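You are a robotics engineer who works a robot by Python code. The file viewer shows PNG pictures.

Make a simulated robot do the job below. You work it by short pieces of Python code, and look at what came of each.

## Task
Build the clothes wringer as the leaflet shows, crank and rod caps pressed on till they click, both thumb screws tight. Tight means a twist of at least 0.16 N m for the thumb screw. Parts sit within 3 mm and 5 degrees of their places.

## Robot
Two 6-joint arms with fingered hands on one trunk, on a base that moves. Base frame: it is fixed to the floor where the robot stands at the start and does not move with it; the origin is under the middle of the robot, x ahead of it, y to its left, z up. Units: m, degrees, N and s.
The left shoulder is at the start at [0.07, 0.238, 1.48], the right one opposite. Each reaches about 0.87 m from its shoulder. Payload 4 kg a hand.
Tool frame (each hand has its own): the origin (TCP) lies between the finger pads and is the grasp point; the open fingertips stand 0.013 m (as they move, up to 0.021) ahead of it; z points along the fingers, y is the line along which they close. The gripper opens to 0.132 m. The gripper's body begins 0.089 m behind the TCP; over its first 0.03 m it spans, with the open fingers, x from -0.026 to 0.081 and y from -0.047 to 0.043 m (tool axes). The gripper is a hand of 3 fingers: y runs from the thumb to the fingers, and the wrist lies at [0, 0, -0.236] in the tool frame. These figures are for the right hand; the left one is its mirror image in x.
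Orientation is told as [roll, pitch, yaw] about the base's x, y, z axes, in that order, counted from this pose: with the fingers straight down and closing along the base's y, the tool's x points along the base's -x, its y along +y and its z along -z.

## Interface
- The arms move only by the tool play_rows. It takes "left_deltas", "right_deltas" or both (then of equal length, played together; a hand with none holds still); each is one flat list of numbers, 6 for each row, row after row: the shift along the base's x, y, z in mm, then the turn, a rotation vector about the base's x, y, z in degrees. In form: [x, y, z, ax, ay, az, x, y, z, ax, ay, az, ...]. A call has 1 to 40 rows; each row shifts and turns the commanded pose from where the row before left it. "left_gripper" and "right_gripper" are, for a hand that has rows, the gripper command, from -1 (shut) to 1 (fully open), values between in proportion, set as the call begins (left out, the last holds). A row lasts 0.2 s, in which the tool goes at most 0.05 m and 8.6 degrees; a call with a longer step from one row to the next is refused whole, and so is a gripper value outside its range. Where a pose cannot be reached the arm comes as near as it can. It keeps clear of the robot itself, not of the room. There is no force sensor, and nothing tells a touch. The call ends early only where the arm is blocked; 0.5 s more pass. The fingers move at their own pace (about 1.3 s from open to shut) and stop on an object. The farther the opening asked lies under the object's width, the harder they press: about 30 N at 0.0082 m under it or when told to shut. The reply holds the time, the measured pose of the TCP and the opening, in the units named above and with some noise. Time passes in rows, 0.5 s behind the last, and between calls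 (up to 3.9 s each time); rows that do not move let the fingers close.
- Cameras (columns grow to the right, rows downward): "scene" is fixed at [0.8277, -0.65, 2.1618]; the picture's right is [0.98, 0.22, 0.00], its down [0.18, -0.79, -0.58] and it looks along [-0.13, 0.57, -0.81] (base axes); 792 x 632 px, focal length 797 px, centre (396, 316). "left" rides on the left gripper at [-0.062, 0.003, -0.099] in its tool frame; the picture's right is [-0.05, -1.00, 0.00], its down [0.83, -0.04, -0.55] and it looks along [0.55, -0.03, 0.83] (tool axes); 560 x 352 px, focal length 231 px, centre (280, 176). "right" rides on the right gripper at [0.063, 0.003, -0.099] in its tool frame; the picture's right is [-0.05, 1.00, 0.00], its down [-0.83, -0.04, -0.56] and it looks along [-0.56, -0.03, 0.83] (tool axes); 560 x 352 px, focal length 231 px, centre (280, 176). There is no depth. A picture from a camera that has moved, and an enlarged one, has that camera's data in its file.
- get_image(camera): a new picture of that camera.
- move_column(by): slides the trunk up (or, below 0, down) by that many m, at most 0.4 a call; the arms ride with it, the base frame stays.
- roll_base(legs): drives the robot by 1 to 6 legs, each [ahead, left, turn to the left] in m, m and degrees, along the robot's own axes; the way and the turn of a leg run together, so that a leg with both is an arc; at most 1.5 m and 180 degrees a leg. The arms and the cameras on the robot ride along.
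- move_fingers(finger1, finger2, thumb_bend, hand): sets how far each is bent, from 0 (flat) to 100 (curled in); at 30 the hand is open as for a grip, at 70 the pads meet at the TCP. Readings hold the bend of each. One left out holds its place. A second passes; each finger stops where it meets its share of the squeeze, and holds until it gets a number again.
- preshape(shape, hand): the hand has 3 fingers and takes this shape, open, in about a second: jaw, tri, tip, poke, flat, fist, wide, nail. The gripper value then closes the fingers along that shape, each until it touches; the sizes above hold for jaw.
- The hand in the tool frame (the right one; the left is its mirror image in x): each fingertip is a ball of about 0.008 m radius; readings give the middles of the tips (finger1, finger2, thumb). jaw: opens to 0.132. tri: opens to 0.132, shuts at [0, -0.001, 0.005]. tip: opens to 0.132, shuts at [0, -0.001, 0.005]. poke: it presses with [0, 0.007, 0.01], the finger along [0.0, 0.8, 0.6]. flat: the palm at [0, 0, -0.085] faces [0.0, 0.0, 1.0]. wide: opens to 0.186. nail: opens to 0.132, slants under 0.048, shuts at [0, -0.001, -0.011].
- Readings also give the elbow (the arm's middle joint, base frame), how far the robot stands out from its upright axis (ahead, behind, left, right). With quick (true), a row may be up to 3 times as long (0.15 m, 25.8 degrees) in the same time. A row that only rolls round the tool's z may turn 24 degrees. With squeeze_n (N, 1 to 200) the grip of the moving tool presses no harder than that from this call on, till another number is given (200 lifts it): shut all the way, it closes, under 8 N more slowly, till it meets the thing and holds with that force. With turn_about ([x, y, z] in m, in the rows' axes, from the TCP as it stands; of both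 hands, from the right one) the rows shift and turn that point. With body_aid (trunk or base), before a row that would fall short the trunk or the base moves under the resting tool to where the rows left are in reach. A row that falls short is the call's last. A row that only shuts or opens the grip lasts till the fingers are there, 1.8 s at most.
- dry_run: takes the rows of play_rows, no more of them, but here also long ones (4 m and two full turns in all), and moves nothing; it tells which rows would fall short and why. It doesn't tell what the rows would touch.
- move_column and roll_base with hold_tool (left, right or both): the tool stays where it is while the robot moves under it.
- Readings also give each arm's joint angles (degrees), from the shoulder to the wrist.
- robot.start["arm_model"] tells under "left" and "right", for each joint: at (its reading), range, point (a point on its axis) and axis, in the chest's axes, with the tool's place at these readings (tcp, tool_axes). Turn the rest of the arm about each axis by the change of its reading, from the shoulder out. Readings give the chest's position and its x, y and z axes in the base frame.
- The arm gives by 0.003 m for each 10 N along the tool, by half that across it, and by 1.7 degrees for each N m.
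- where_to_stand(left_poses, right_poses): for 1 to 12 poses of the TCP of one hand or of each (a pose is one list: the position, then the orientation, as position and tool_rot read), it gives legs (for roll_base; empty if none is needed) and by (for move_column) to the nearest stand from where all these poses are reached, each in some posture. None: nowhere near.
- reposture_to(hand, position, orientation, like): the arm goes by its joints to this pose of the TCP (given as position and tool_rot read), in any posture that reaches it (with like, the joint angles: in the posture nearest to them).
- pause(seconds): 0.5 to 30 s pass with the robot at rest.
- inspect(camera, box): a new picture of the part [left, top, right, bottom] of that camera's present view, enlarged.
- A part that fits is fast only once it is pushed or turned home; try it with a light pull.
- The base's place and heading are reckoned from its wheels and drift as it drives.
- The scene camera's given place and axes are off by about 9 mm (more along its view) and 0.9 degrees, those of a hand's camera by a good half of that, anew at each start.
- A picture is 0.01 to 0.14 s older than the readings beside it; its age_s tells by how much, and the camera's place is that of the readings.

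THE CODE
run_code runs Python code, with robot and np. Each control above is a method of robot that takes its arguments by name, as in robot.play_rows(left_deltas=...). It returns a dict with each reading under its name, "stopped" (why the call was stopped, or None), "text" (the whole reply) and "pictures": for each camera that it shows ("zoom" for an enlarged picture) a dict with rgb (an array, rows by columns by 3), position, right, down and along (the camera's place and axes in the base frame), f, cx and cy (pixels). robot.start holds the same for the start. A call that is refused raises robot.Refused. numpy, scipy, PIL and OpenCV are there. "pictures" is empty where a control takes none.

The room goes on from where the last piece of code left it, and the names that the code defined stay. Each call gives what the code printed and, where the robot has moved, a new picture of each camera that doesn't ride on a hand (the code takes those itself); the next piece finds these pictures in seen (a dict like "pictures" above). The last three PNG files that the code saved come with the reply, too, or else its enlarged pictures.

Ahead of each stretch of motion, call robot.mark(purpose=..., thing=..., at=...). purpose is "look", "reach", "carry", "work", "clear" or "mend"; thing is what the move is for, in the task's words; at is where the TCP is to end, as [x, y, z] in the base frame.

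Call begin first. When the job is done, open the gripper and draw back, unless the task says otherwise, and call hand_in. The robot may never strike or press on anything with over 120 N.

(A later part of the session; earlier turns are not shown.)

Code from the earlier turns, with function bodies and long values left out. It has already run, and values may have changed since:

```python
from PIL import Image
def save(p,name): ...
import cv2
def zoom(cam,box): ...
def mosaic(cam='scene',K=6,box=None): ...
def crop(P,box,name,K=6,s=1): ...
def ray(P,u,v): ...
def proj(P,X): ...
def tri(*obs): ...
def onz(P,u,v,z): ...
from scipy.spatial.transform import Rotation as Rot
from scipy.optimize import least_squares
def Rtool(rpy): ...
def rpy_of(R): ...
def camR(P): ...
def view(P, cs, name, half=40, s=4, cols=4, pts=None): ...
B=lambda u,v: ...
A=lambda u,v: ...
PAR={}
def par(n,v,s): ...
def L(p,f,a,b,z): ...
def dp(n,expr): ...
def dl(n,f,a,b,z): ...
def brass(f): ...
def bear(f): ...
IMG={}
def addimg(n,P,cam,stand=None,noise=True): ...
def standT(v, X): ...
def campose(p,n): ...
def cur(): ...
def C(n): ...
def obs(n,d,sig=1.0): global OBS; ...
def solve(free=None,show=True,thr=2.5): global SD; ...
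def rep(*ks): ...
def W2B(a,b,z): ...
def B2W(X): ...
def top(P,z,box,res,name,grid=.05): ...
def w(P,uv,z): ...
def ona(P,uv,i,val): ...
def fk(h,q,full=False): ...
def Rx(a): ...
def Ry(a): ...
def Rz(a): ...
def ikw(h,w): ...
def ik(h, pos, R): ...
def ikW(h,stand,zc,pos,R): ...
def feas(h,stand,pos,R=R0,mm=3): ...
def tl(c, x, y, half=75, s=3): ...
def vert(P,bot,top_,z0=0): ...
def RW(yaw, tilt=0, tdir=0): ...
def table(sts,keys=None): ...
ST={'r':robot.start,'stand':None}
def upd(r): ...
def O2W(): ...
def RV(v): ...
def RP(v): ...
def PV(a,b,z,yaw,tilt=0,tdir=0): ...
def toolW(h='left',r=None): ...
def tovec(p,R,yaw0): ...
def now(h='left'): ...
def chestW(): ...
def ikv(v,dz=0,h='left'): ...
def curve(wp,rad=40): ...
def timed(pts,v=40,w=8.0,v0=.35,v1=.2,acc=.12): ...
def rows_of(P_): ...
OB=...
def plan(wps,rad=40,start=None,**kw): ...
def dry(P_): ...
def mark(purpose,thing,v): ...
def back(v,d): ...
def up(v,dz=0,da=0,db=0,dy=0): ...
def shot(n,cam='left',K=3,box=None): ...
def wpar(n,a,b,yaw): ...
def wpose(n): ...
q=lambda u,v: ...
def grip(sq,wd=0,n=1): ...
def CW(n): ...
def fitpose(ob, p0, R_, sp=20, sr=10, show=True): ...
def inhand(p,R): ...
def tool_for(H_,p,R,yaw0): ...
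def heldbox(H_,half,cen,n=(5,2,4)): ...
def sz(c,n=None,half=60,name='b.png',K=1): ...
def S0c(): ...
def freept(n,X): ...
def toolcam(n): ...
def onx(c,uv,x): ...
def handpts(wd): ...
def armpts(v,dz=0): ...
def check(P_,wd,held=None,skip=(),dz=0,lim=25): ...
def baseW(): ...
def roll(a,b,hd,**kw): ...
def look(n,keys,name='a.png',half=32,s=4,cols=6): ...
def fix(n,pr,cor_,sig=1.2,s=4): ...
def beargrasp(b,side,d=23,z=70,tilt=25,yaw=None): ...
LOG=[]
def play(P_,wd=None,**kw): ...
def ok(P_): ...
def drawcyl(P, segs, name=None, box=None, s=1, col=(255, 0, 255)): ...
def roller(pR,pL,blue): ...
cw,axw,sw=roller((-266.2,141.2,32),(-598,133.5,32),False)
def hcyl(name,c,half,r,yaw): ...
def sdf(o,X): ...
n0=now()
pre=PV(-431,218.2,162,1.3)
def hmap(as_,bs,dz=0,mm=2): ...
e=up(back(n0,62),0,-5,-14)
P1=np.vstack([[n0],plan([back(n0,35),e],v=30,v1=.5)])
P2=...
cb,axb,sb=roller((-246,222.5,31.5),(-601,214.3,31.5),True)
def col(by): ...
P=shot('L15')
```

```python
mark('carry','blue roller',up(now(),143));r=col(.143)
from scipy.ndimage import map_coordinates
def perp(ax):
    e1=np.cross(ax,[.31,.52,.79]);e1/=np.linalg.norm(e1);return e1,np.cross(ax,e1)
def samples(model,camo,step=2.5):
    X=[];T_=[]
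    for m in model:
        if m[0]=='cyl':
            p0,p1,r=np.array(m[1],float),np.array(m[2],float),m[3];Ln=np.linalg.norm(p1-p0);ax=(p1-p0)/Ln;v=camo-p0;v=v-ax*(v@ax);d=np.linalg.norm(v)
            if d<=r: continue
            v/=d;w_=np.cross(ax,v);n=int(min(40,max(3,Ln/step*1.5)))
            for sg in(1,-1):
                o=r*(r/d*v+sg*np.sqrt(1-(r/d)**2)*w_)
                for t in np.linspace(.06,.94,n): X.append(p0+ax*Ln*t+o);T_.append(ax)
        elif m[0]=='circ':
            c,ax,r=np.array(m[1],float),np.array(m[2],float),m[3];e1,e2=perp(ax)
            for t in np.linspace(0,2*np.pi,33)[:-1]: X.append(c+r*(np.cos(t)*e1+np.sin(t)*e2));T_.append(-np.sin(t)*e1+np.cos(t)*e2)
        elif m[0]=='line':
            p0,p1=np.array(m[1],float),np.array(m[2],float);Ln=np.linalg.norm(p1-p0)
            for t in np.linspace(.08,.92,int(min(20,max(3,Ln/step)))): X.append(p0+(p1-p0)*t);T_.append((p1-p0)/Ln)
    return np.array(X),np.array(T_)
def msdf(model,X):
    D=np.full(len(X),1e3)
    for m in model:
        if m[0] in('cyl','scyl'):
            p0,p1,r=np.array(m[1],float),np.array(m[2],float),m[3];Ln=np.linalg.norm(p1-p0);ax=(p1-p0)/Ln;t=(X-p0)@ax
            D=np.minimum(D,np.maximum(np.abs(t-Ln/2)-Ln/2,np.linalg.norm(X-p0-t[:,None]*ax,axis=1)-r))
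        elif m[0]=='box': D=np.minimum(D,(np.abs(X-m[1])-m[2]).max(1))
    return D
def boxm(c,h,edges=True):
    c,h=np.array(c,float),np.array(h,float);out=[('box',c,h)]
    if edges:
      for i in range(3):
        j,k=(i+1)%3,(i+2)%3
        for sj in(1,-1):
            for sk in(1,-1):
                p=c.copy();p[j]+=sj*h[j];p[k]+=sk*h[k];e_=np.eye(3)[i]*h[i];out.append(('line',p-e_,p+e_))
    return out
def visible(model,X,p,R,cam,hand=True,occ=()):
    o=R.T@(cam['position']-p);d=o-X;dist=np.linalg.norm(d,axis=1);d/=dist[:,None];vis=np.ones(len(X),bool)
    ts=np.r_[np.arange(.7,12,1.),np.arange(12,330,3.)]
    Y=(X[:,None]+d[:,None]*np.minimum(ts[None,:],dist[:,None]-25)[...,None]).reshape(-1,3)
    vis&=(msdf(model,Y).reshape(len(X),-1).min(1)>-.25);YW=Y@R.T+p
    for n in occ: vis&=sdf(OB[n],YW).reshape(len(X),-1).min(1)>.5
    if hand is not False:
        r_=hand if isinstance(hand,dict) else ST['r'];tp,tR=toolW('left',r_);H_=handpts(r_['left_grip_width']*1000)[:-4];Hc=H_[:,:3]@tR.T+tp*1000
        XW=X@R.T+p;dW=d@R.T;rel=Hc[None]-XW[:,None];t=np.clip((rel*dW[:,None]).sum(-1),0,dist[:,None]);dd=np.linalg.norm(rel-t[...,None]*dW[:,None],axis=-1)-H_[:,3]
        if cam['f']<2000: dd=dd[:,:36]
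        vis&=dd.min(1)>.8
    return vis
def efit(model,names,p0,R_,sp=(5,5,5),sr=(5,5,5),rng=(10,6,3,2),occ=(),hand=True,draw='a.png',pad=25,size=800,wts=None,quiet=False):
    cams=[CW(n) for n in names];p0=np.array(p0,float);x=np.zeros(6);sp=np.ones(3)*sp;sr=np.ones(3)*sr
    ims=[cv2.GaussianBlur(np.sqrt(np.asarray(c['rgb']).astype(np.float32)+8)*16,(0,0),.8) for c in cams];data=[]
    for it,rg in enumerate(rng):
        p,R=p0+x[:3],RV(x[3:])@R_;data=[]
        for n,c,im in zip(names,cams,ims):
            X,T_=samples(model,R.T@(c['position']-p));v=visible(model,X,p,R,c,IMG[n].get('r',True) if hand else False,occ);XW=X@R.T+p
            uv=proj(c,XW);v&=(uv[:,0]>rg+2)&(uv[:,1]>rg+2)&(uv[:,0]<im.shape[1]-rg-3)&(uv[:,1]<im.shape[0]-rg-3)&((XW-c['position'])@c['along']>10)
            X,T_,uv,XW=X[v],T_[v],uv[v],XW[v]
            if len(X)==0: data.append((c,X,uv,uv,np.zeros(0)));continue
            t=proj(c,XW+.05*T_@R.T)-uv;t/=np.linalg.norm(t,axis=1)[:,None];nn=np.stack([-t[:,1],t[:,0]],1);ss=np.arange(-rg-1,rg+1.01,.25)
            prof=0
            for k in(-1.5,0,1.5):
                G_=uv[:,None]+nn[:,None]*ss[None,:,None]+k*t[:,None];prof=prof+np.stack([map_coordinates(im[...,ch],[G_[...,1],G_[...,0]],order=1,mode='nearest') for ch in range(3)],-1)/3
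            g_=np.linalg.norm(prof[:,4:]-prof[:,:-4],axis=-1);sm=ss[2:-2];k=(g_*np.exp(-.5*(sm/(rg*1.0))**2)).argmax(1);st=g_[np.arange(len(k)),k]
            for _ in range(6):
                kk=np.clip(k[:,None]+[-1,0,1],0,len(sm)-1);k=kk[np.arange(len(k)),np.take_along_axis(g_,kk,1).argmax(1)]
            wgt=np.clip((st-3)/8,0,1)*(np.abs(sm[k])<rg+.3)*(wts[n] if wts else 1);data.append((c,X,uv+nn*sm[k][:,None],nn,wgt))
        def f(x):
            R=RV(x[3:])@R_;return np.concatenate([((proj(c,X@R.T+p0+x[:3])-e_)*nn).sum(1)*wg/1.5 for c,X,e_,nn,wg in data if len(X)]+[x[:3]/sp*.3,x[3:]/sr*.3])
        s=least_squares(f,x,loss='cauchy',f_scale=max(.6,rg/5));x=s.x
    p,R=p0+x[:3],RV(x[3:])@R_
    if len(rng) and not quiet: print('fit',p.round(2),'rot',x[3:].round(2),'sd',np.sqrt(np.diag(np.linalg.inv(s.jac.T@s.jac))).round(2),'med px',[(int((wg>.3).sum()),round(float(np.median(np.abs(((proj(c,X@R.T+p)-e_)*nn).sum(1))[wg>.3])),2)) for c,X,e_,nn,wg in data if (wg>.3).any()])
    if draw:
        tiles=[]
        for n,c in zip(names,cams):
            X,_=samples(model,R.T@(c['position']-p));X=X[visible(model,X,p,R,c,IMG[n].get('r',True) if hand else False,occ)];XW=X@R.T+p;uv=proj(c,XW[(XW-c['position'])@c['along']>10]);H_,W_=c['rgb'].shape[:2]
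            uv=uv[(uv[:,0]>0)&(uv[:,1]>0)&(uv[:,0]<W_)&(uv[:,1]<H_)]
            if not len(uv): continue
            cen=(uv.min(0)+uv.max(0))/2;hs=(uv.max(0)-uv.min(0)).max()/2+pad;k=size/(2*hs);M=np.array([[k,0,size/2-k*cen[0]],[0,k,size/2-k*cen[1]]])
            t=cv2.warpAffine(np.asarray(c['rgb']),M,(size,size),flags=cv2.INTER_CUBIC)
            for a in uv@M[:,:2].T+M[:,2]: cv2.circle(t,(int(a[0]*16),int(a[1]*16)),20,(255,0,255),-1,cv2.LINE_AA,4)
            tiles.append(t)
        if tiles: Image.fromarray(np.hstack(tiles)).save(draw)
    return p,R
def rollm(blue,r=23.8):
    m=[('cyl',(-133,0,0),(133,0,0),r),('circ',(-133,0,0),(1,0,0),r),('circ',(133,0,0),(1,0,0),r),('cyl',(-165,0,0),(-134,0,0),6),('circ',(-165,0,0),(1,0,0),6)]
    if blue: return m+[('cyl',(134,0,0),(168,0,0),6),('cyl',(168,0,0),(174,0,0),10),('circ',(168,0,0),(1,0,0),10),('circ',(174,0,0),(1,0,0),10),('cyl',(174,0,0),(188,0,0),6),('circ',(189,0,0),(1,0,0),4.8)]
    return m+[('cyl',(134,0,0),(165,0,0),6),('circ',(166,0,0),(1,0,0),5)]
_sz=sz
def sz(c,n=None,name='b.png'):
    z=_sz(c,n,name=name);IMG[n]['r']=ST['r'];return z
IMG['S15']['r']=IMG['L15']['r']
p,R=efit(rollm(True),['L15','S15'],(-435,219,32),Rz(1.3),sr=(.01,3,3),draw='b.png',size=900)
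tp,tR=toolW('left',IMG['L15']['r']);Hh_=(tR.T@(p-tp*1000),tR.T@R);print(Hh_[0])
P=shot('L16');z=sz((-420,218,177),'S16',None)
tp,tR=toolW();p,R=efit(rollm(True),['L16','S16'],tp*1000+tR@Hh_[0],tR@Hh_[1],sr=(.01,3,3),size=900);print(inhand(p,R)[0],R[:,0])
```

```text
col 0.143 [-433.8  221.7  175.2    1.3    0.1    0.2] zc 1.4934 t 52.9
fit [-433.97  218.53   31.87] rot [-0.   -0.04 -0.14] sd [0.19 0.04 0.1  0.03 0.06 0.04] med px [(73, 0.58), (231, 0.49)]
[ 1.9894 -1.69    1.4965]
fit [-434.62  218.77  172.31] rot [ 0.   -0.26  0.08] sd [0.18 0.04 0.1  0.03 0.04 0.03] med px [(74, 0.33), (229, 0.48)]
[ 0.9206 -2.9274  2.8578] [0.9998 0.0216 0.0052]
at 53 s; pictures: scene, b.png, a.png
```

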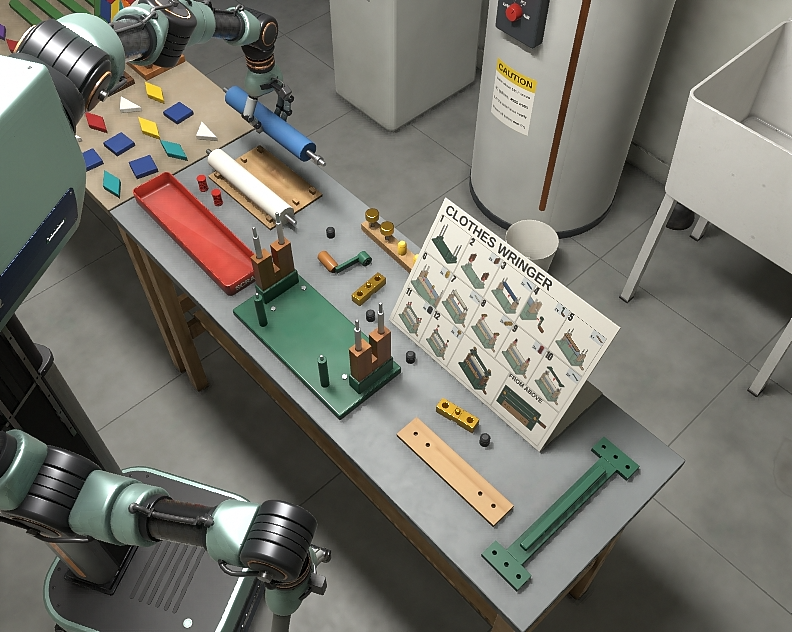

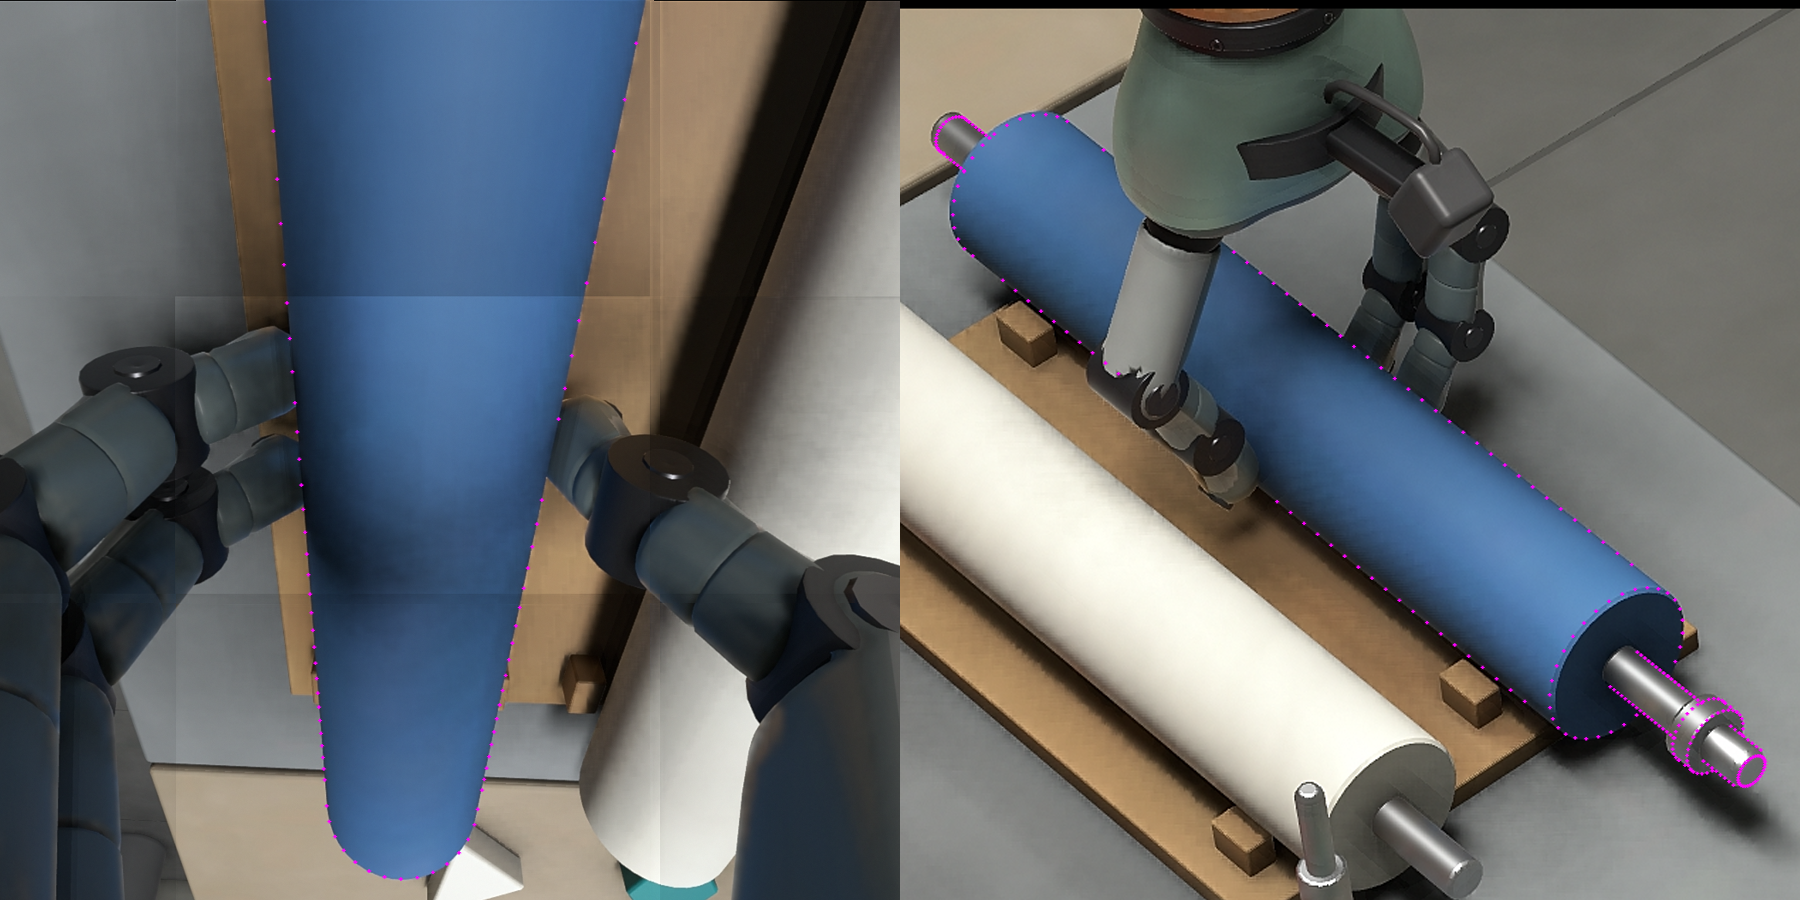

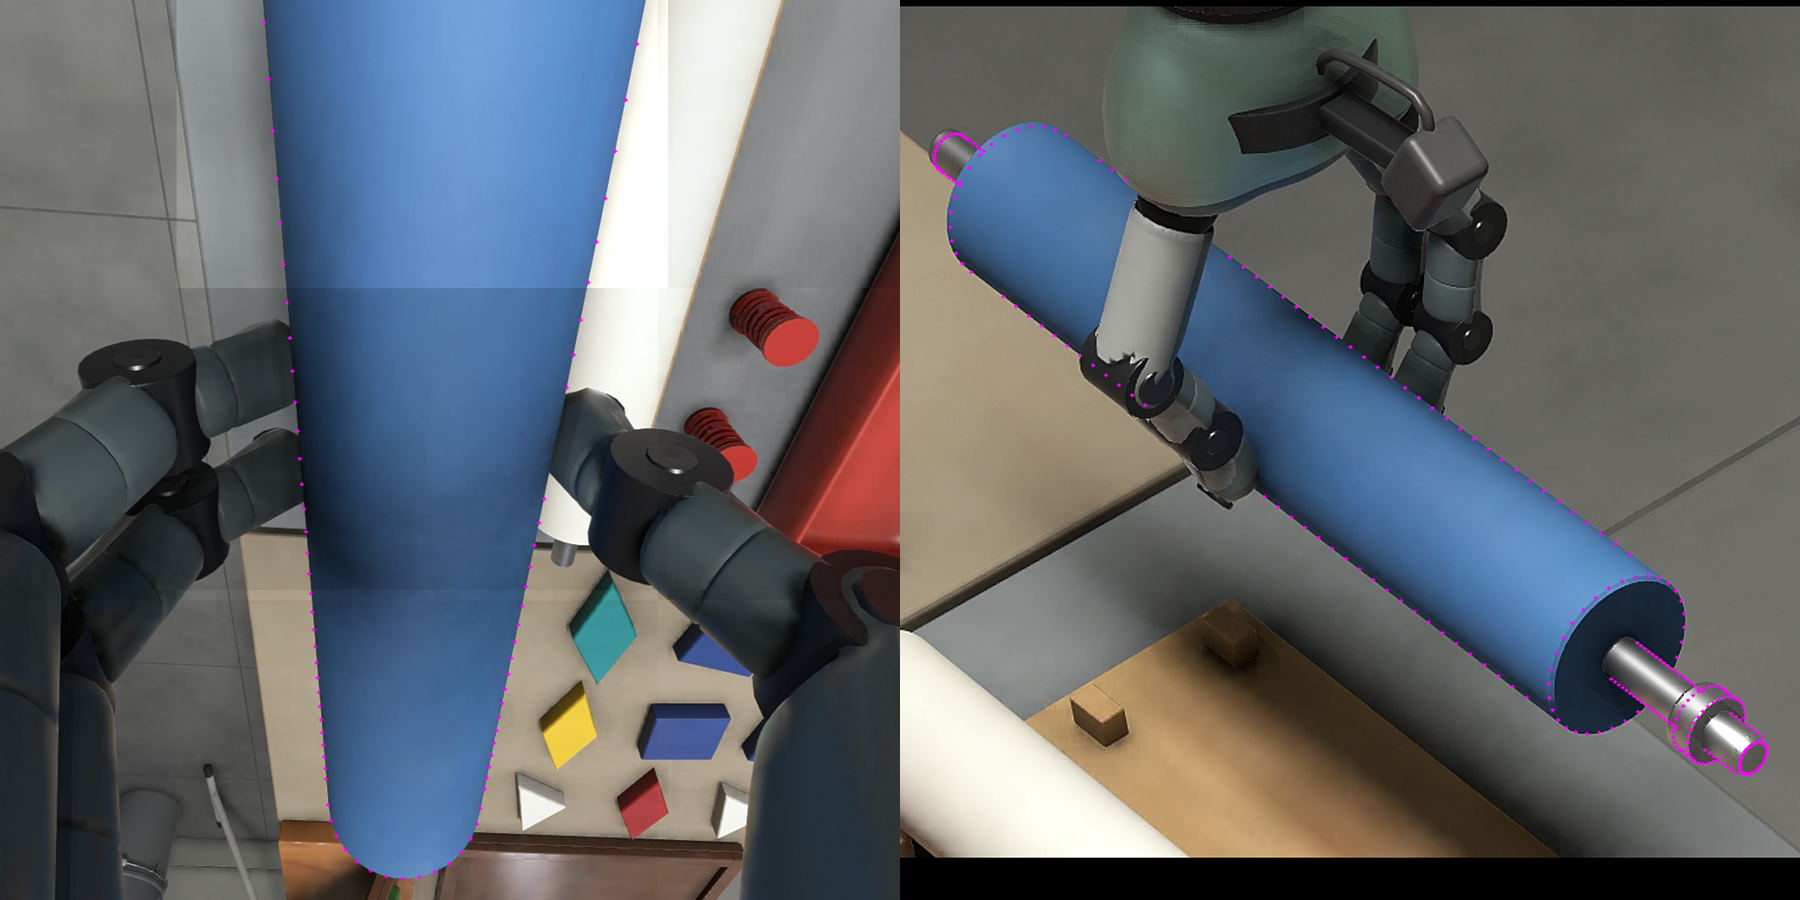

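```python
for n in['L13','L14','L15','L16','L10']:
    r_=IMG[n]['r'];Rt=Rtool(r_['left_tool_rot']);print(n,(Rt.T@(IMG[n]['o']-r_['left_position'])*1000).round(2),(Rt.T@IMG[n]['R'][:,2]).round(4))
Hh_=(np.array([1.5,-1.5,2.3]),inhand(p,R)[1])
def heldroll(H_,blue): 
    m=np.array([[x,0,0,24] for x in np.linspace(-112,112,9)]+[[s_*134,np.cos(t)*23,np.sin(t)*23,0] for s_ in(1,-1) for t in np.arange(8)*np.pi/4]+[[x,0,0,6] for x in(-160,-150,-140,140,150,160)]+([[171,0,0,10],[184,0,0,6]] if blue else []),float)
    return np.c_[m[:,:3]@H_[1].T+H_[0],m[:,3]]
held=heldroll(Hh_,True);del OB['blue'],OB['blueshaft']
def roll_target(H_,p,yaw0=0):
    # upright hand about the roller's axis; only level and turn the axis
    ax=H_[1][:,0];R=RW(yaw0);a=R@ax;k=np.cross(a,[1,0,0]);R=RV(np.degrees(k))@R
    return tovec((np.array(p)-R@H_[0])/1000,R,yaw0)
tgt=roll_target(Hh_,(0,0,182))
P1=plan([PV(-270,258,185,1),PV(-110,205,255,0),PV(-10,90,275,0),up(tgt,95),tgt],rad=[120,120,60,30],v=36)
check(P1,44,held);print([None if q is None else q.round(0).tolist()[:3] for q,m in map(ikv,P1)]);print(ok(P1))
```

```text
L13 [-61.84   2.64 -99.61] [ 0.5552 -0.0292  0.8312]
L14 [-63.16   2.42 -99.81] [ 0.5557 -0.0308  0.8308]
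L15 [-61.16   1.64 -99.41] [ 0.5546 -0.0274  0.8316]
L16 [-63.43   0.03 -98.41] [ 0.5538 -0.0287  0.8321]
L10 [ -61.18    3.07 -100.3 ] [ 0.5547 -0.0284  0.8316]
rows 22 clear {'rodLB': (11, 22.0, 66), 'rodRB': (11, 22.0, 58), 'rodLF': (11, 22.0, 70), 'rodRF': (11, 22.0, 62), 'bL': (10, 22.0, 72), 'bR': (10, 22.0, 64)} | joint margin -99.0 at 10 None q7 [-16, None, 72]
[[-28.0, 65.0, 24.0], [-32.0, 66.0, 30.0], [-35.0, 68.0, 36.0], [-35.0, 69.0, 41.0], [-35.0, 71.0, 47.0], [-35.0, 72.0, 52.0], [-34.0, 74.0, 57.0], [-35.0, 76.0, 63.0], [-37.0, 79.0, 69.0], [-42.0, 86.0, 75.0], None, None, None, [-35.0, 89.0, 97.0], [-26.0, 78.0, 102.0], [-22.0, 72.0, 107.0], [-20.0, 68.0, 113.0], [-21.0, 64.0, 119.0], [-20.0, 54.0, 120.0], [-19.0, 47.0, 116.0], [-19.0, 43.0, 113.0], [-19.0, 40.0, 111.0], [-18.0, 38.0, 109.0]]
left hand would fall short: row 10, 11, 12, 13, 14, 15, 16, 17 (row 10: the arm can't take that pose from this posture; short by 0.029 m and 0.0 degrees; another posture of the arm reaches the last pose; with body_aid the robot looks for a place from which the rows are in reach)
left fingertips at the last pose, as now bent (base frame): [[0.511, 0.279, 0.963], [0.492, 0.293, 0.963], [0.468, 0.239, 0.964]]
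False
at 53 s; pictures: scene
```

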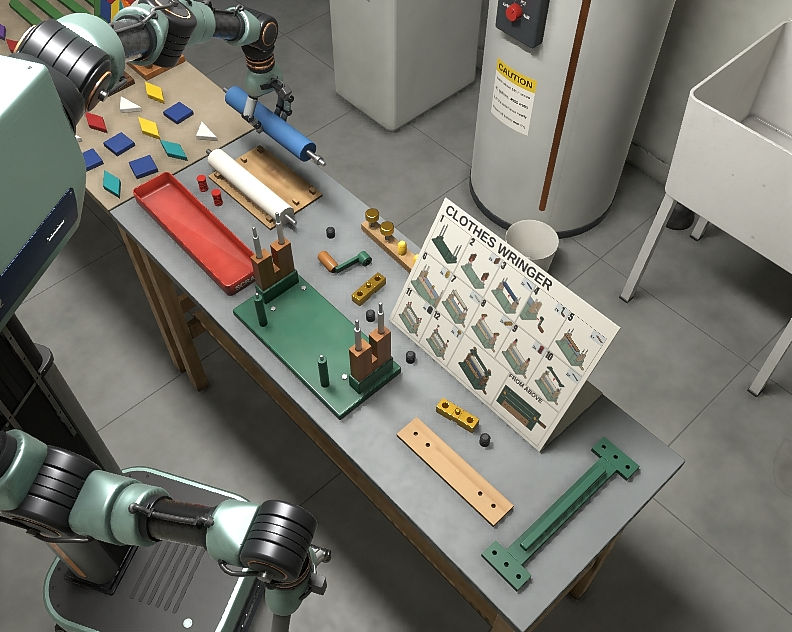

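```python
P=robot.get_image(camera='left')['pictures']['left'];print(P['position'],IMG['L16']['o'],P['along'],IMG['L16']['R'][:,2],P['age_s'])
rel=[]
for n in IMG:
    if n.startswith('L') and 'r' in IMG[n]:
        r_=IMG[n]['r'];Rt=Rtool(r_['left_tool_rot']);rel.append((Rt.T@(IMG[n]['o']-r_['left_position'])*1000,Rt.T@IMG[n]['R']));print(n,rel[-1][0].round(1),r_['time'],Rot.from_matrix(rel[-1][1]@rel[0][1].T).as_rotvec(degrees=True).round(2))
print(np.mean([x[0] for x in rel],0),np.median([x[0] for x in rel],0))
print({k:(PAR[k][0][:3]*1000).round(2) for k in PAR if k.startswith('n_')})
```

```text
[0.3066 0.659  1.0566] [0.3066 0.659  1.0566] [-0.481   0.2793 -0.8311] [-0.481   0.2793 -0.8311] 0.028
L0 [-61.5   2.  -98.8] 0.0 [0. 0. 0.]
L1 [-59.7   4.4 -98.8] 3.8 [-0.08  0.09 -0.09]
L2 [-59.    3.1 -99.4] 5.2 [-0.07  0.02 -0.13]
L3 [-59.1   3.1 -99.5] 7.1 [-0.05  0.03 -0.09]
L4 [-62.6   3.2 -98.5] 14.0 [-0.13  0.02 -0.02]
L5 [-62.1   3.  -98.7] 16.9 [ 0.1  -0.06 -0.18]
L6 [-62.9   1.7 -99.3] 19.1 [ 0.03  0.01 -0.08]
L7 [ -64.2    3.8 -100.5] 24.5 [-0.11  0.03  0.06]
L8 [-61.4   5.1 -99.5] 27.4 [ 0.14 -0.04 -0.14]
L9 [-63.6   5.  -99.5] 30.7 [-0.08  0.08 -0.02]
L10 [ -61.2    3.1 -100.3] 34.5 [-0.03  0.07 -0.09]
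L13 [-61.8   2.6 -99.6] 47.2 [ 0.04  0.1  -0.07]
L14 [-63.2   2.4 -99.8] 49.3 [ 0.1   0.14 -0.14]
L15 [-61.2   1.6 -99.4] 50.6 [-0.03  0.06 -0.  ]
L16 [-63.4   0.  -98.4] 52.9 [-0.02  0.01 -0.11]
[-61.791    2.9482 -99.3393] [-61.8368   3.0666 -99.441 ]
{'n_L0': array([-0.14,  0.11, -0.18]), 'n_R0': array([-0.  , -0.02, -0.03]), 'n_L1': array([0.53, 0.19, 0.05]), 'n_L2': array([-0.62, -0.67,  0.32]), 'n_L3': array([0., 0., 0.]), 'n_L4': array([ 0.09,  0.08, -0.03]), 'n_L5': array([-0.,  0., -0.]), 'n_L6': array([-0.24,  0.07, -0.05]), 'n_L7': array([0.19, 0.08, 0.14]), 'n_L8': array([-0.32, -0.24, -0.11]), 'n_L9': array([0.41, 0.36, 0.19]), 'n_L10': array([ 0.09, -0.07, -0.28]), 'n_L13': array([ 0.  , -0.01, -0.  ]), 'n_L14': array([0., 0., 0.]), 'n_L15': array([0., 0., 0.]), 'n_L16': array([0., 0., 0.])}
at 53 s; pictures: none, as the robot has not moved
```

```python
import copy
keep=copy.deepcopy(PAR)
for k in PAR:
    if k.startswith('n_'): PAR[k][2][:3]=.0015
solve()
mean=np.array([-61.8,3,-99.3])
for n in['L0','L1','L2','L4','L6','L7','L8','L9','L10']:
    r_=IMG[n]['r'];Rt=Rtool(r_['left_tool_rot']);off_=Rt.T@(IMG[n]['o']-r_['left_position'])*1000-mean
    e_=Rt.T@IMG[n]['R']@PAR['n_'+n][0][:3]*1000;print(n,'cam-reading',off_.round(1),'true-cam',e_.round(1),(SD['n_'+n][:3]*1000).round(1))
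rep('cam_left','zt')
PAR.update(keep)
```

```text
rms 0.47 n 195
L0 cam-reading [ 0.3 -1.   0.5] true-cam [-0.3  0.3 -0.6] [0.9 0.9 0.9]
L1 cam-reading [2.1 1.4 0.5] true-cam [ 0.4 -0.5  0.1] [0.9 0.7 0.8]
L2 cam-reading [ 2.8  0.1 -0.1] true-cam [-0.1  0.9  1.1] [0.9 0.7 0.8]
L4 cam-reading [-0.8  0.2  0.8] true-cam [ 0.1 -0.1 -0.3] [1.  0.8 0.9]
L6 cam-reading [-1.1 -1.3 -0. ] true-cam [ 0.2  0.7 -0. ] [1.  0.8 0.9]
L7 cam-reading [-2.4  0.8 -1.2] true-cam [ 0.2 -0.4  0.2] [0.9 0.8 0.8]
L8 cam-reading [ 0.4  2.1 -0.2] true-cam [-0.3  0.4  0.4] [0.9 0.7 0.8]
L9 cam-reading [-1.8  2.  -0.2] true-cam [ 0.7 -0.9  0.5] [0.9 0.7 0.9]
L10 cam-reading [ 0.6  0.1 -1. ] true-cam [-0.5 -0.4 -0.3] [0.9 0.8 0.8]
cam_left [ 0.4 -0.   4.8 -0.2 -9.  -0.7] +- [0.6 1.6 1.3 1.  1.7 1.3]
zt [783.7] +- [2.]
at 53 s; pictures: none, as the robot has not moved
```

```python
MO=np.array([-61.8,3.0,-99.3])/1000;MR=Rot.from_matrix([x[1] for x in rel]).mean().as_matrix()
def fromcam(P):
    Rt=camR(P)@MR.T;return dict(left_position=list(np.array(P['position'])-Rt@MO),left_tool_rot=list(rpy_of(Rt)))
def upd(r):
    ST['r']=dict(ST['r']);ST['r'].update({k:v for k,v in r.items() if k!='pictures'})
    ST['r']['raw']=r.get('left_position');ST['r'].update(fromcam(robot.get_image(camera='left')['pictures']['left']))
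    if r.get('stopped'): print('STOPPED:',r['stopped'])
    for l in r['text'].split('\n'):
        if 'short' in l or 'block' in l or 'bump' in l: print('!!',l)
    return r
for n in IMG:
    if n.startswith('L') and 'r' in IMG[n]: IMG[n]['r']=dict(IMG[n]['r'],**fromcam(IMG[n]['P']))
ST['r']=IMG['L16']['r'];IMG['S16']['r']=ST['r'];IMG['S15']['r']=IMG['L15']['r']
p,R=efit(rollm(True),['L16','S16'],p,R,sr=(.01,3,3),draw=None,rng=(4,2));Hh_=inhand(p,R);print(Hh_[0],now())
held=heldroll(Hh_,True);tgt=roll_target(Hh_,(0,0,182))
P1=plan([PV(-260,262,185,1),PV(-90,215,225,0),PV(-5,100,276,0),up(tgt,94),tgt],rad=[120,120,60,30],v=36)
check(P1,44,held);print([None if q is None else q.round(0).tolist()[:3] for q,m in map(ikv,P1)]);print(ok(P1))
```

```text
fit [-434.61  218.78  172.32] rot [-0.  0. -0.] sd [0.18 0.04 0.09 0.03 0.04 0.03] med px [(72, 0.29), (225, 0.49)]
[2.5927 0.0849 1.9297] [-432.0143  218.7665  174.2437    1.362     0.0646    0.1958]
rows 22 clear {'rodLB': (11, 22.0, 66), 'rodRB': (11, 22.0, 58), 'rodLF': (11, 22.0, 70), 'rodRF': (11, 22.0, 62), 'bL': (10, 22.0, 72), 'bR': (10, 22.0, 64)} | joint margin -1.3 at 0 [-32.  65.  27. 111. -56. -15.] q7 [-15, 51, 72]
[[-32.0, 65.0, 27.0], [-34.0, 66.0, 32.0], [-36.0, 68.0, 37.0], [-35.0, 69.0, 42.0], [-33.0, 70.0, 46.0], [-31.0, 70.0, 51.0], [-28.0, 70.0, 55.0], [-25.0, 70.0, 59.0], [-22.0, 70.0, 64.0], [-20.0, 69.0, 69.0], [-19.0, 69.0, 74.0], [-17.0, 68.0, 80.0], [-17.0, 68.0, 86.0], [-17.0, 68.0, 93.0], [-17.0, 68.0, 99.0], [-17.0, 67.0, 106.0], [-18.0, 65.0, 112.0], [-20.0, 63.0, 118.0], [-20.0, 54.0, 120.0], [-19.0, 47.0, 117.0], [-19.0, 42.0, 113.0], [-18.0, 40.0, 111.0], [-18.0, 38.0, 109.0]]
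True
at 53 s; pictures: scene
```

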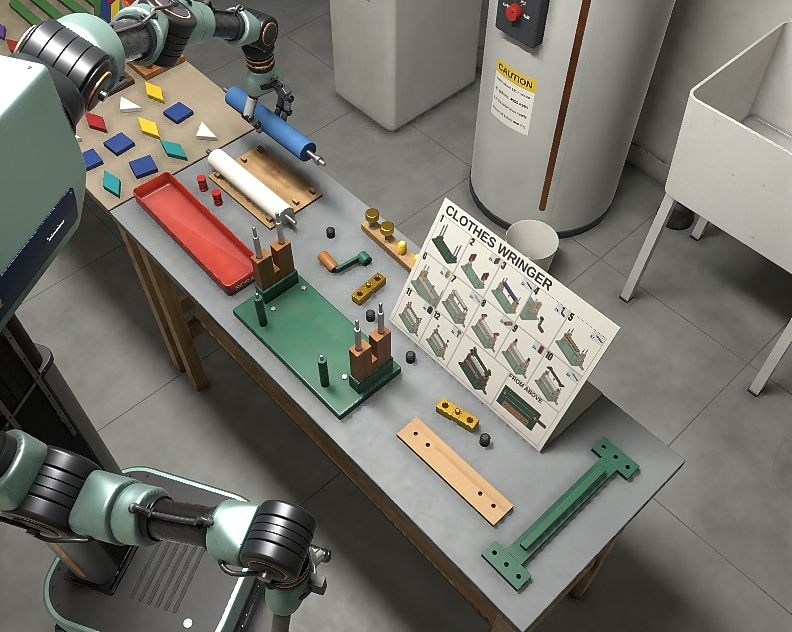

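```python
mark('carry','blue roller',tgt);r=play(P1)
P=shot('L17');save(P,'c.png')
def shotS(n,c0,c1=None,m=66):
    # scene mosaic around two W points
    uv=np.array([proj(S0c(),W2B(*(np.array(c)/1000))) for c in(c0,c1 if c1 is not None else c0)]);lo=uv.min(0)-[m,m*.8];hi=uv.max(0)+[m,m*.8]
    P=mosaic('scene',6,[float(lo[0]),float(lo[1]),float(hi[0]-60),float(hi[1]-50)]);x0,y0=(lo*6).astype(int).clip(0);x1,y1=(hi*6).astype(int)
    P['rgb']=P['rgb'][y0:y1,x0:x1].copy();P['cx']-=x0;P['cy']-=y0;addimg(n,P,'scene');IMG[n]['r']=ST['r'];return P
z=shotS('S17',(-170,0,180),(190,0,180),30)
def held_now(H_): tp,tR=toolW();return tp*1000+tR@H_[0],tR@H_[1]
p,R=efit(rollm(True),['L17','S17'],*held_now(Hh_),sr=(.01,3,3),size=950,occ=['rodLF','rodRF','rodLB','rodRB']);print(inhand(p,R)[0],R[:,0],p+R[:,0]*150,p-R[:,0]*150)
```

```text
at [  3.   -1.1 185.6   0.    0.4   0.2] err [ 0.4 -1.1  1.7 -0.1  0.   0.2] grip 0.0426 t 57.8 zc 1.4942
fit [  0.73  -0.47 184.62] rot [-0.   -0.15  0.01] sd [0.25 0.04 0.11 0.03 0.09 0.04] med px [(37, 0.23), (116, 0.26)]
[2.2511 0.671  0.9711] [ 1.     -0.0012  0.0026] [150.7305  -0.6468 185.0062] [-149.2683   -0.2937  184.2255]
at 58 s; pictures: scene, c.png, a.png
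```

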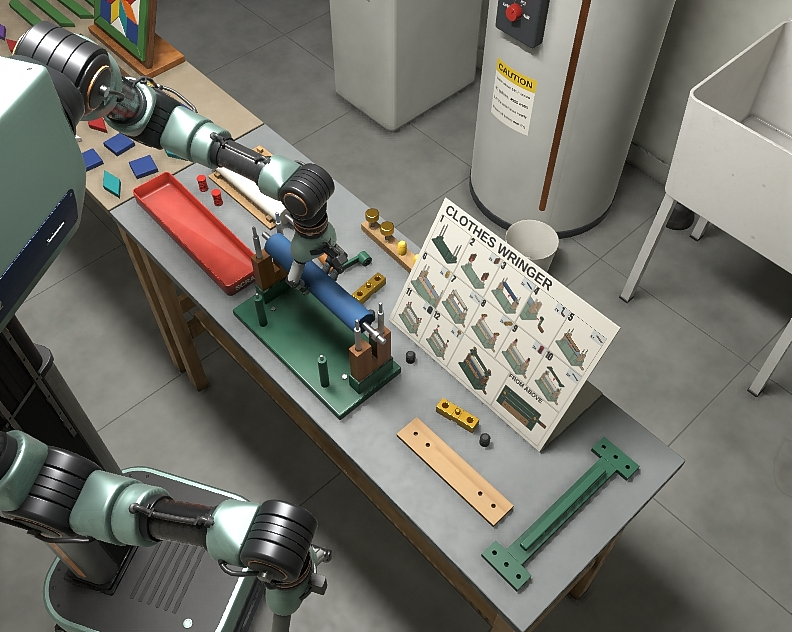

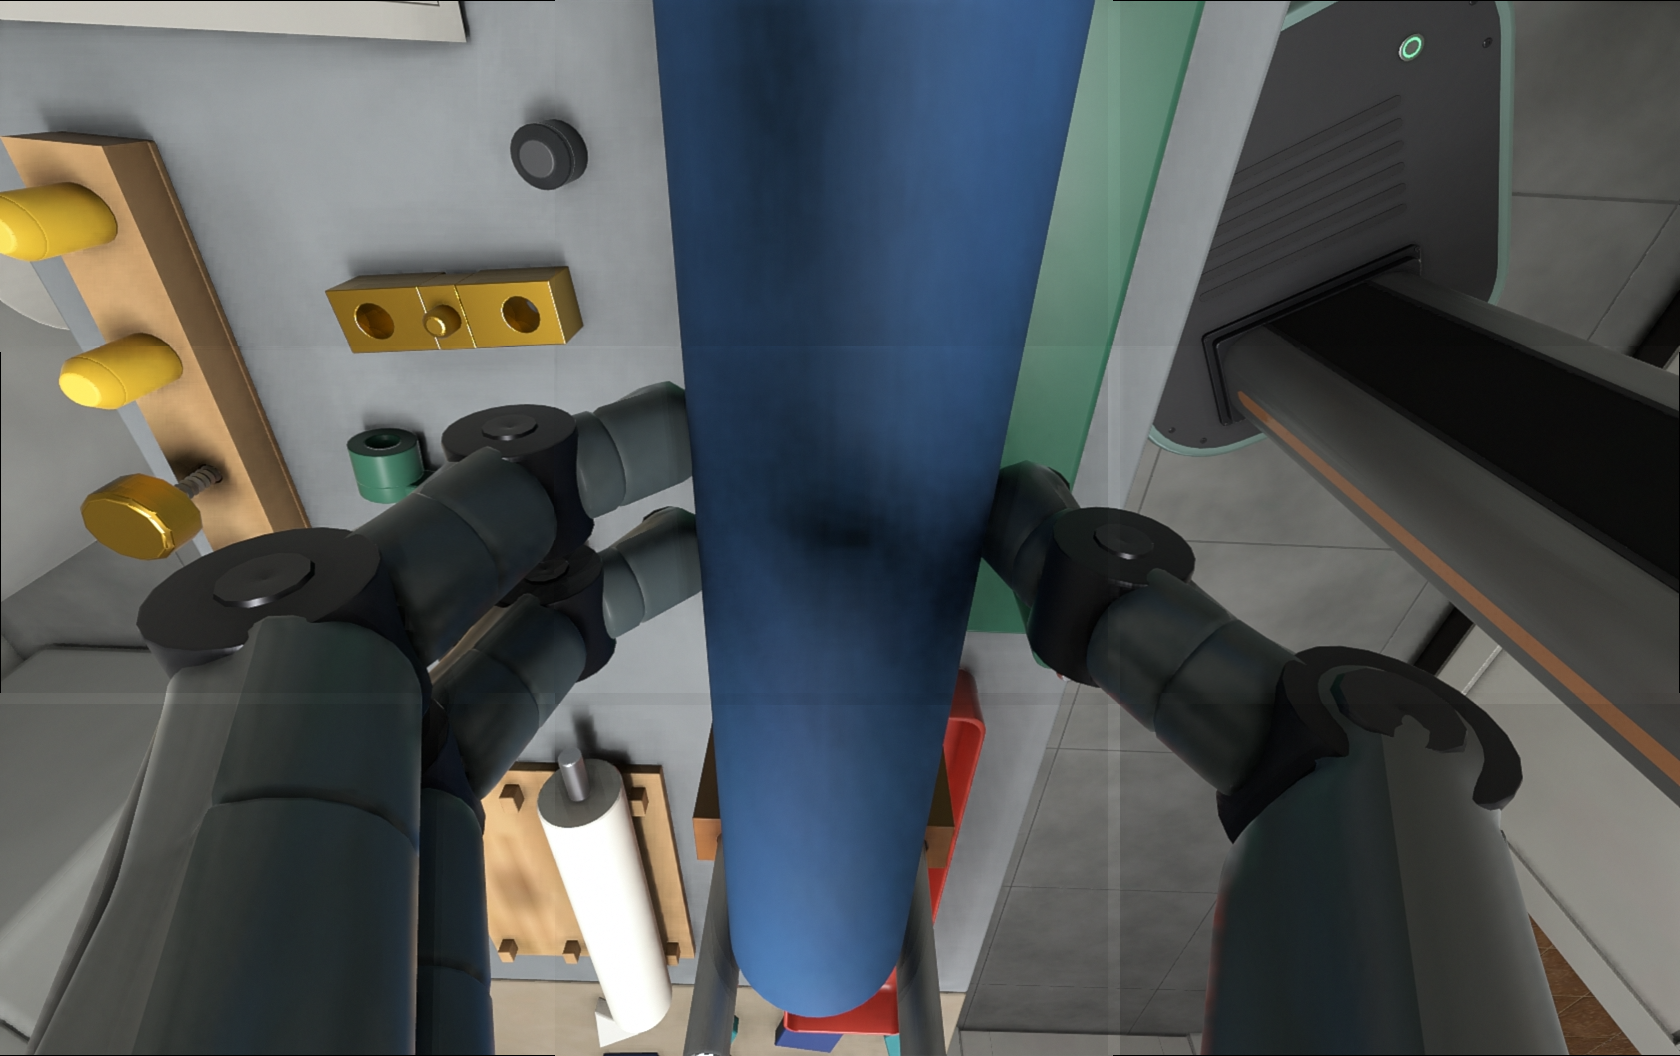

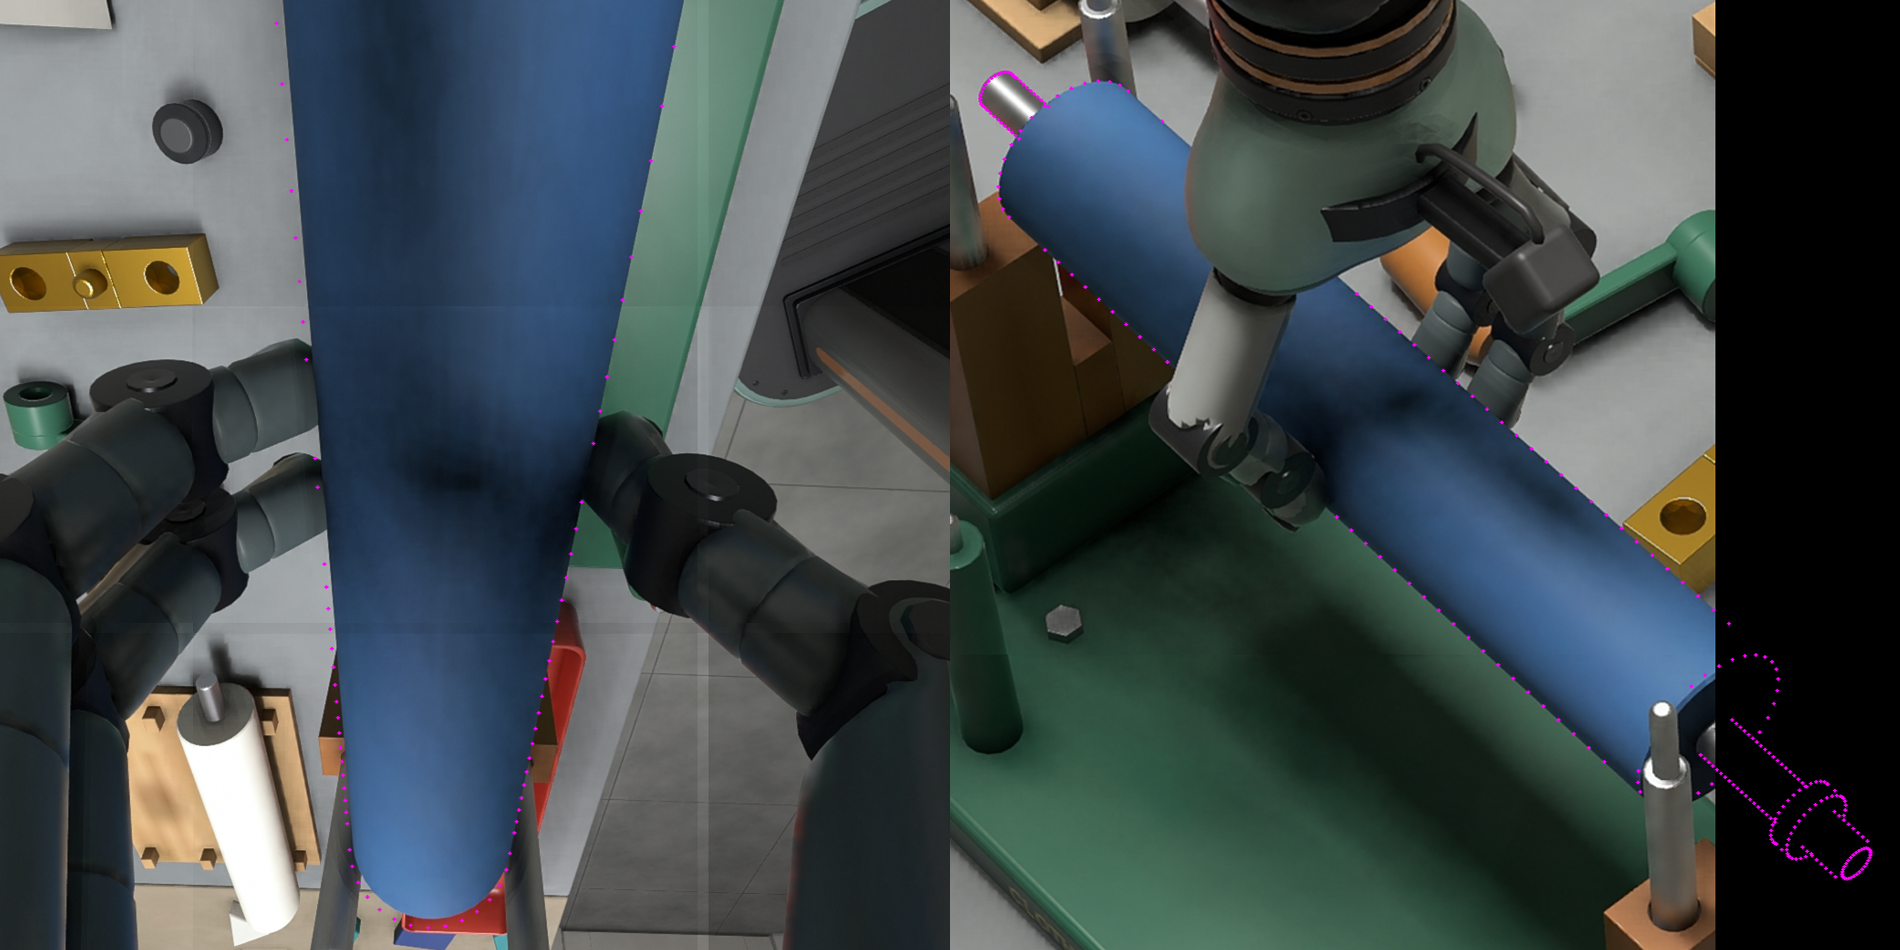

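```python
_CW=CW
def CW(n):
    Q=_CW(n)
    if 'fix' in IMG[n]:
        p,R=IMG[n]['fix'];Q.update(position=R.T@(Q['position']-p),right=R.T@Q['right'],down=R.T@Q['down'],along=R.T@Q['along'])
    return Q
def place(m,p,R):
    out=[];T_=lambda x:R@np.array(x,float)+p
    for e in m:
        if e[0] in('cyl','scyl'): out.append((e[0],T_(e[1]),T_(e[2]),e[3]))
        elif e[0]=='circ': out.append(('circ',T_(e[1]),R@np.array(e[2],float),e[3]))
        elif e[0]=='line': out.append(('line',T_(e[1]),T_(e[2])))
        elif e[0]=='box': out.append(('obox',T_(e[1]),e[2],R))
    return out
_msdf=msdf
def msdf(model,X):
    D=_msdf(model,X)
    for m in model:
        if m[0]=='obox': D=np.minimum(D,(np.abs((X-m[1])@m[3])-m[2]).max(1))
    return D
Z=(0,0,1)
def vc(a,b,z0,z1,r,top=True): return [('cyl',(a,b,z0),(a,b,z1),r)]+([('circ',(a,b,z1),Z,r)] if top else [])
BRASS=boxm((0,0,10.9),(41.9,11.9,10.9))+[('circ',(s_*28,0,21.8),Z,6.85) for s_ in(1,-1)]+[('cyl',(0,0,22),(0,0,29.5),5.3)]
CAP=[('cyl',(0,0,0),(0,0,18.5),10),('circ',(0,0,0),Z,10),('circ',(0,0,18.5),Z,10),('scyl',(0,0,18.5),(0,0,22),5.5),('circ',(0,0,22),Z,5.5)]
BOARD=boxm((0,0,4.5),(124.9,26.8,4.5))+[('circ',(a,0,9),Z,4.3) for a in(-100,-67.5,67.5,100)]
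TBAR=boxm((150,0,6),(17.9,41.9,6))+boxm((-150,0,6),(17.9,41.9,6))+[('circ',(s_*150,b,12),Z,4.35) for s_ in(1,-1) for b in(-28,0,28)]+boxm((0,0,6),(132,18,6),False)+boxm((0,0,16),(112,8,4),False)
SPRING=[('scyl',(0,0,0),(0,0,35),11),('circ',(0,0,35),Z,11),('circ',(0,0,0),Z,11)]
PEG=[('cyl',(0,0,0),(0,0,26),10),('circ',(0,0,0),Z,10),('scyl',(0,0,26),(0,0,32),6)]
LOOSE={'br1','br2','bd','tb','cap1','cap2','cap3','cap4','sp1','sp2','peg1','peg2'};RODZ={'L':150,'R':150}
def static():
    p=cur();m=[]
    for S_,a in(('L',-150),('R',150)):
        for b in(-28,28):
            if RODZ[S_]<205: m+=vc(a,b,RODZ[S_],208.5,6,False)
            if RODZ[S_]<230: m+=vc(a,b,max(211,RODZ[S_]),234,3.5,False)
        m+=boxm((a,0,40),(16,45,20),False)+boxm((a,0,105),(12,42,45),False)
        m+=vc(a/1.5,p['pb']*1000,21,108,9,False)
        for b in(p['bb'],p['bb2']): m+=[('circ',(np.sign(a)*p['ba']*1000,b*1000,p['zbolt']*1000),Z,5.4)]
    for n,mm in(('br1',BRASS),('br2',BRASS),('bd',BOARD),('tb',TBAR)):
        if n in LOOSE: v=wpose(n);m+=place(mm,np.array([v[0],v[1],0]),Rz(v[2]))
    for n in LOOSE:
        if n[:2] in('ca','sp','pe'): m+=place({'ca':CAP,'sp':SPRING,'pe':PEG}[n[:2]],np.array([*(p[n]*1000),20. if n[:2]=='pe' else 0]),np.eye(3))
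    return m+EXTRAST
EXTRAST=[]
def reg(n,occl=(),draw=None,rng=(8,4,2),sp=1.,sr=.12):
    IMG[n].pop('fix',None);c=_CW(n);o=c['position'];m=place(static()+[('scyl',)+e[1:] if e[0]=='cyl' else e for e in occl if e[0] in('cyl','scyl','obox')],-o,np.eye(3))+[('obox',e[1]-o,e[2],e[3]) for e in static()+list(occl) if e[0]=='obox']
    m+=[('obox',np.array(e[1])-o,e[2],np.eye(3)) for e in static() if e[0]=='box']
    p,R=efit(m,[n],o,np.eye(3),sp=sp*.3,sr=sr*.3,rng=rng,draw=draw,size=1400,pad=5,quiet=True)
    IMG[n]['fix']=(p-R@o,R);tp=toolW('left',IMG[n]['r'])[0]*1000
    print('reg',n,'tcp true-nominal',(R.T@(tp-IMG[n]['fix'][0])-tp).round(2),'rot',-Rot.from_matrix(R).as_rotvec(degrees=True).round(2))
def shotS(n,c0,c1=None,m=40):
    uv=np.array([proj(S0c(),W2B(*(np.array(c)/1000))) for c in(c0,c1 if c1 is not None else c0)]);lo=uv.min(0)-m;hi=uv.max(0)+m
    P=mosaic('scene',6,[float(lo[0]),float(lo[1]),float(hi[0]),float(hi[1])]);x0,y0=(lo*6).astype(int).clip(0)+1;x1,y1=(hi*6).astype(int)
    P['rgb']=P['rgb'][y0:y1,x0:x1].copy();P['cx']-=x0;P['cy']-=y0;addimg(n,P,'scene');IMG[n]['r']=ST['r'];return P
z=shotS('S17',(-170,0,180),(190,0,180),20)
reg('L17',place(rollm(True),p,R),'c.png')
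p,R=efit(rollm(True),['L17','S17'],*held_now(Hh_),sr=(.01,3,3),size=950,occ=['rodLF','rodRF','rodLB','rodRB']);print(inhand(p,R)[0],R[:,0],p+R[:,0]*150,p-R[:,0]*150)
```

```text
reg L17 tcp true-nominal [0.83 1.39 0.37] rot [ 0.18  0.2  -0.12]
fit [  0.73   0.36 182.98] rot [-0.   -0.17 -0.02] sd [0.16 0.04 0.11 0.03 0.06 0.03] med px [(69, 0.46), (223, 0.47)]
[2.2395 1.5127 2.5987] [ 1.     -0.0016  0.0029] [150.7307   0.1219 183.4175] [-149.2677    0.608   182.5524]
at 58 s; pictures: c.png, a.png
```

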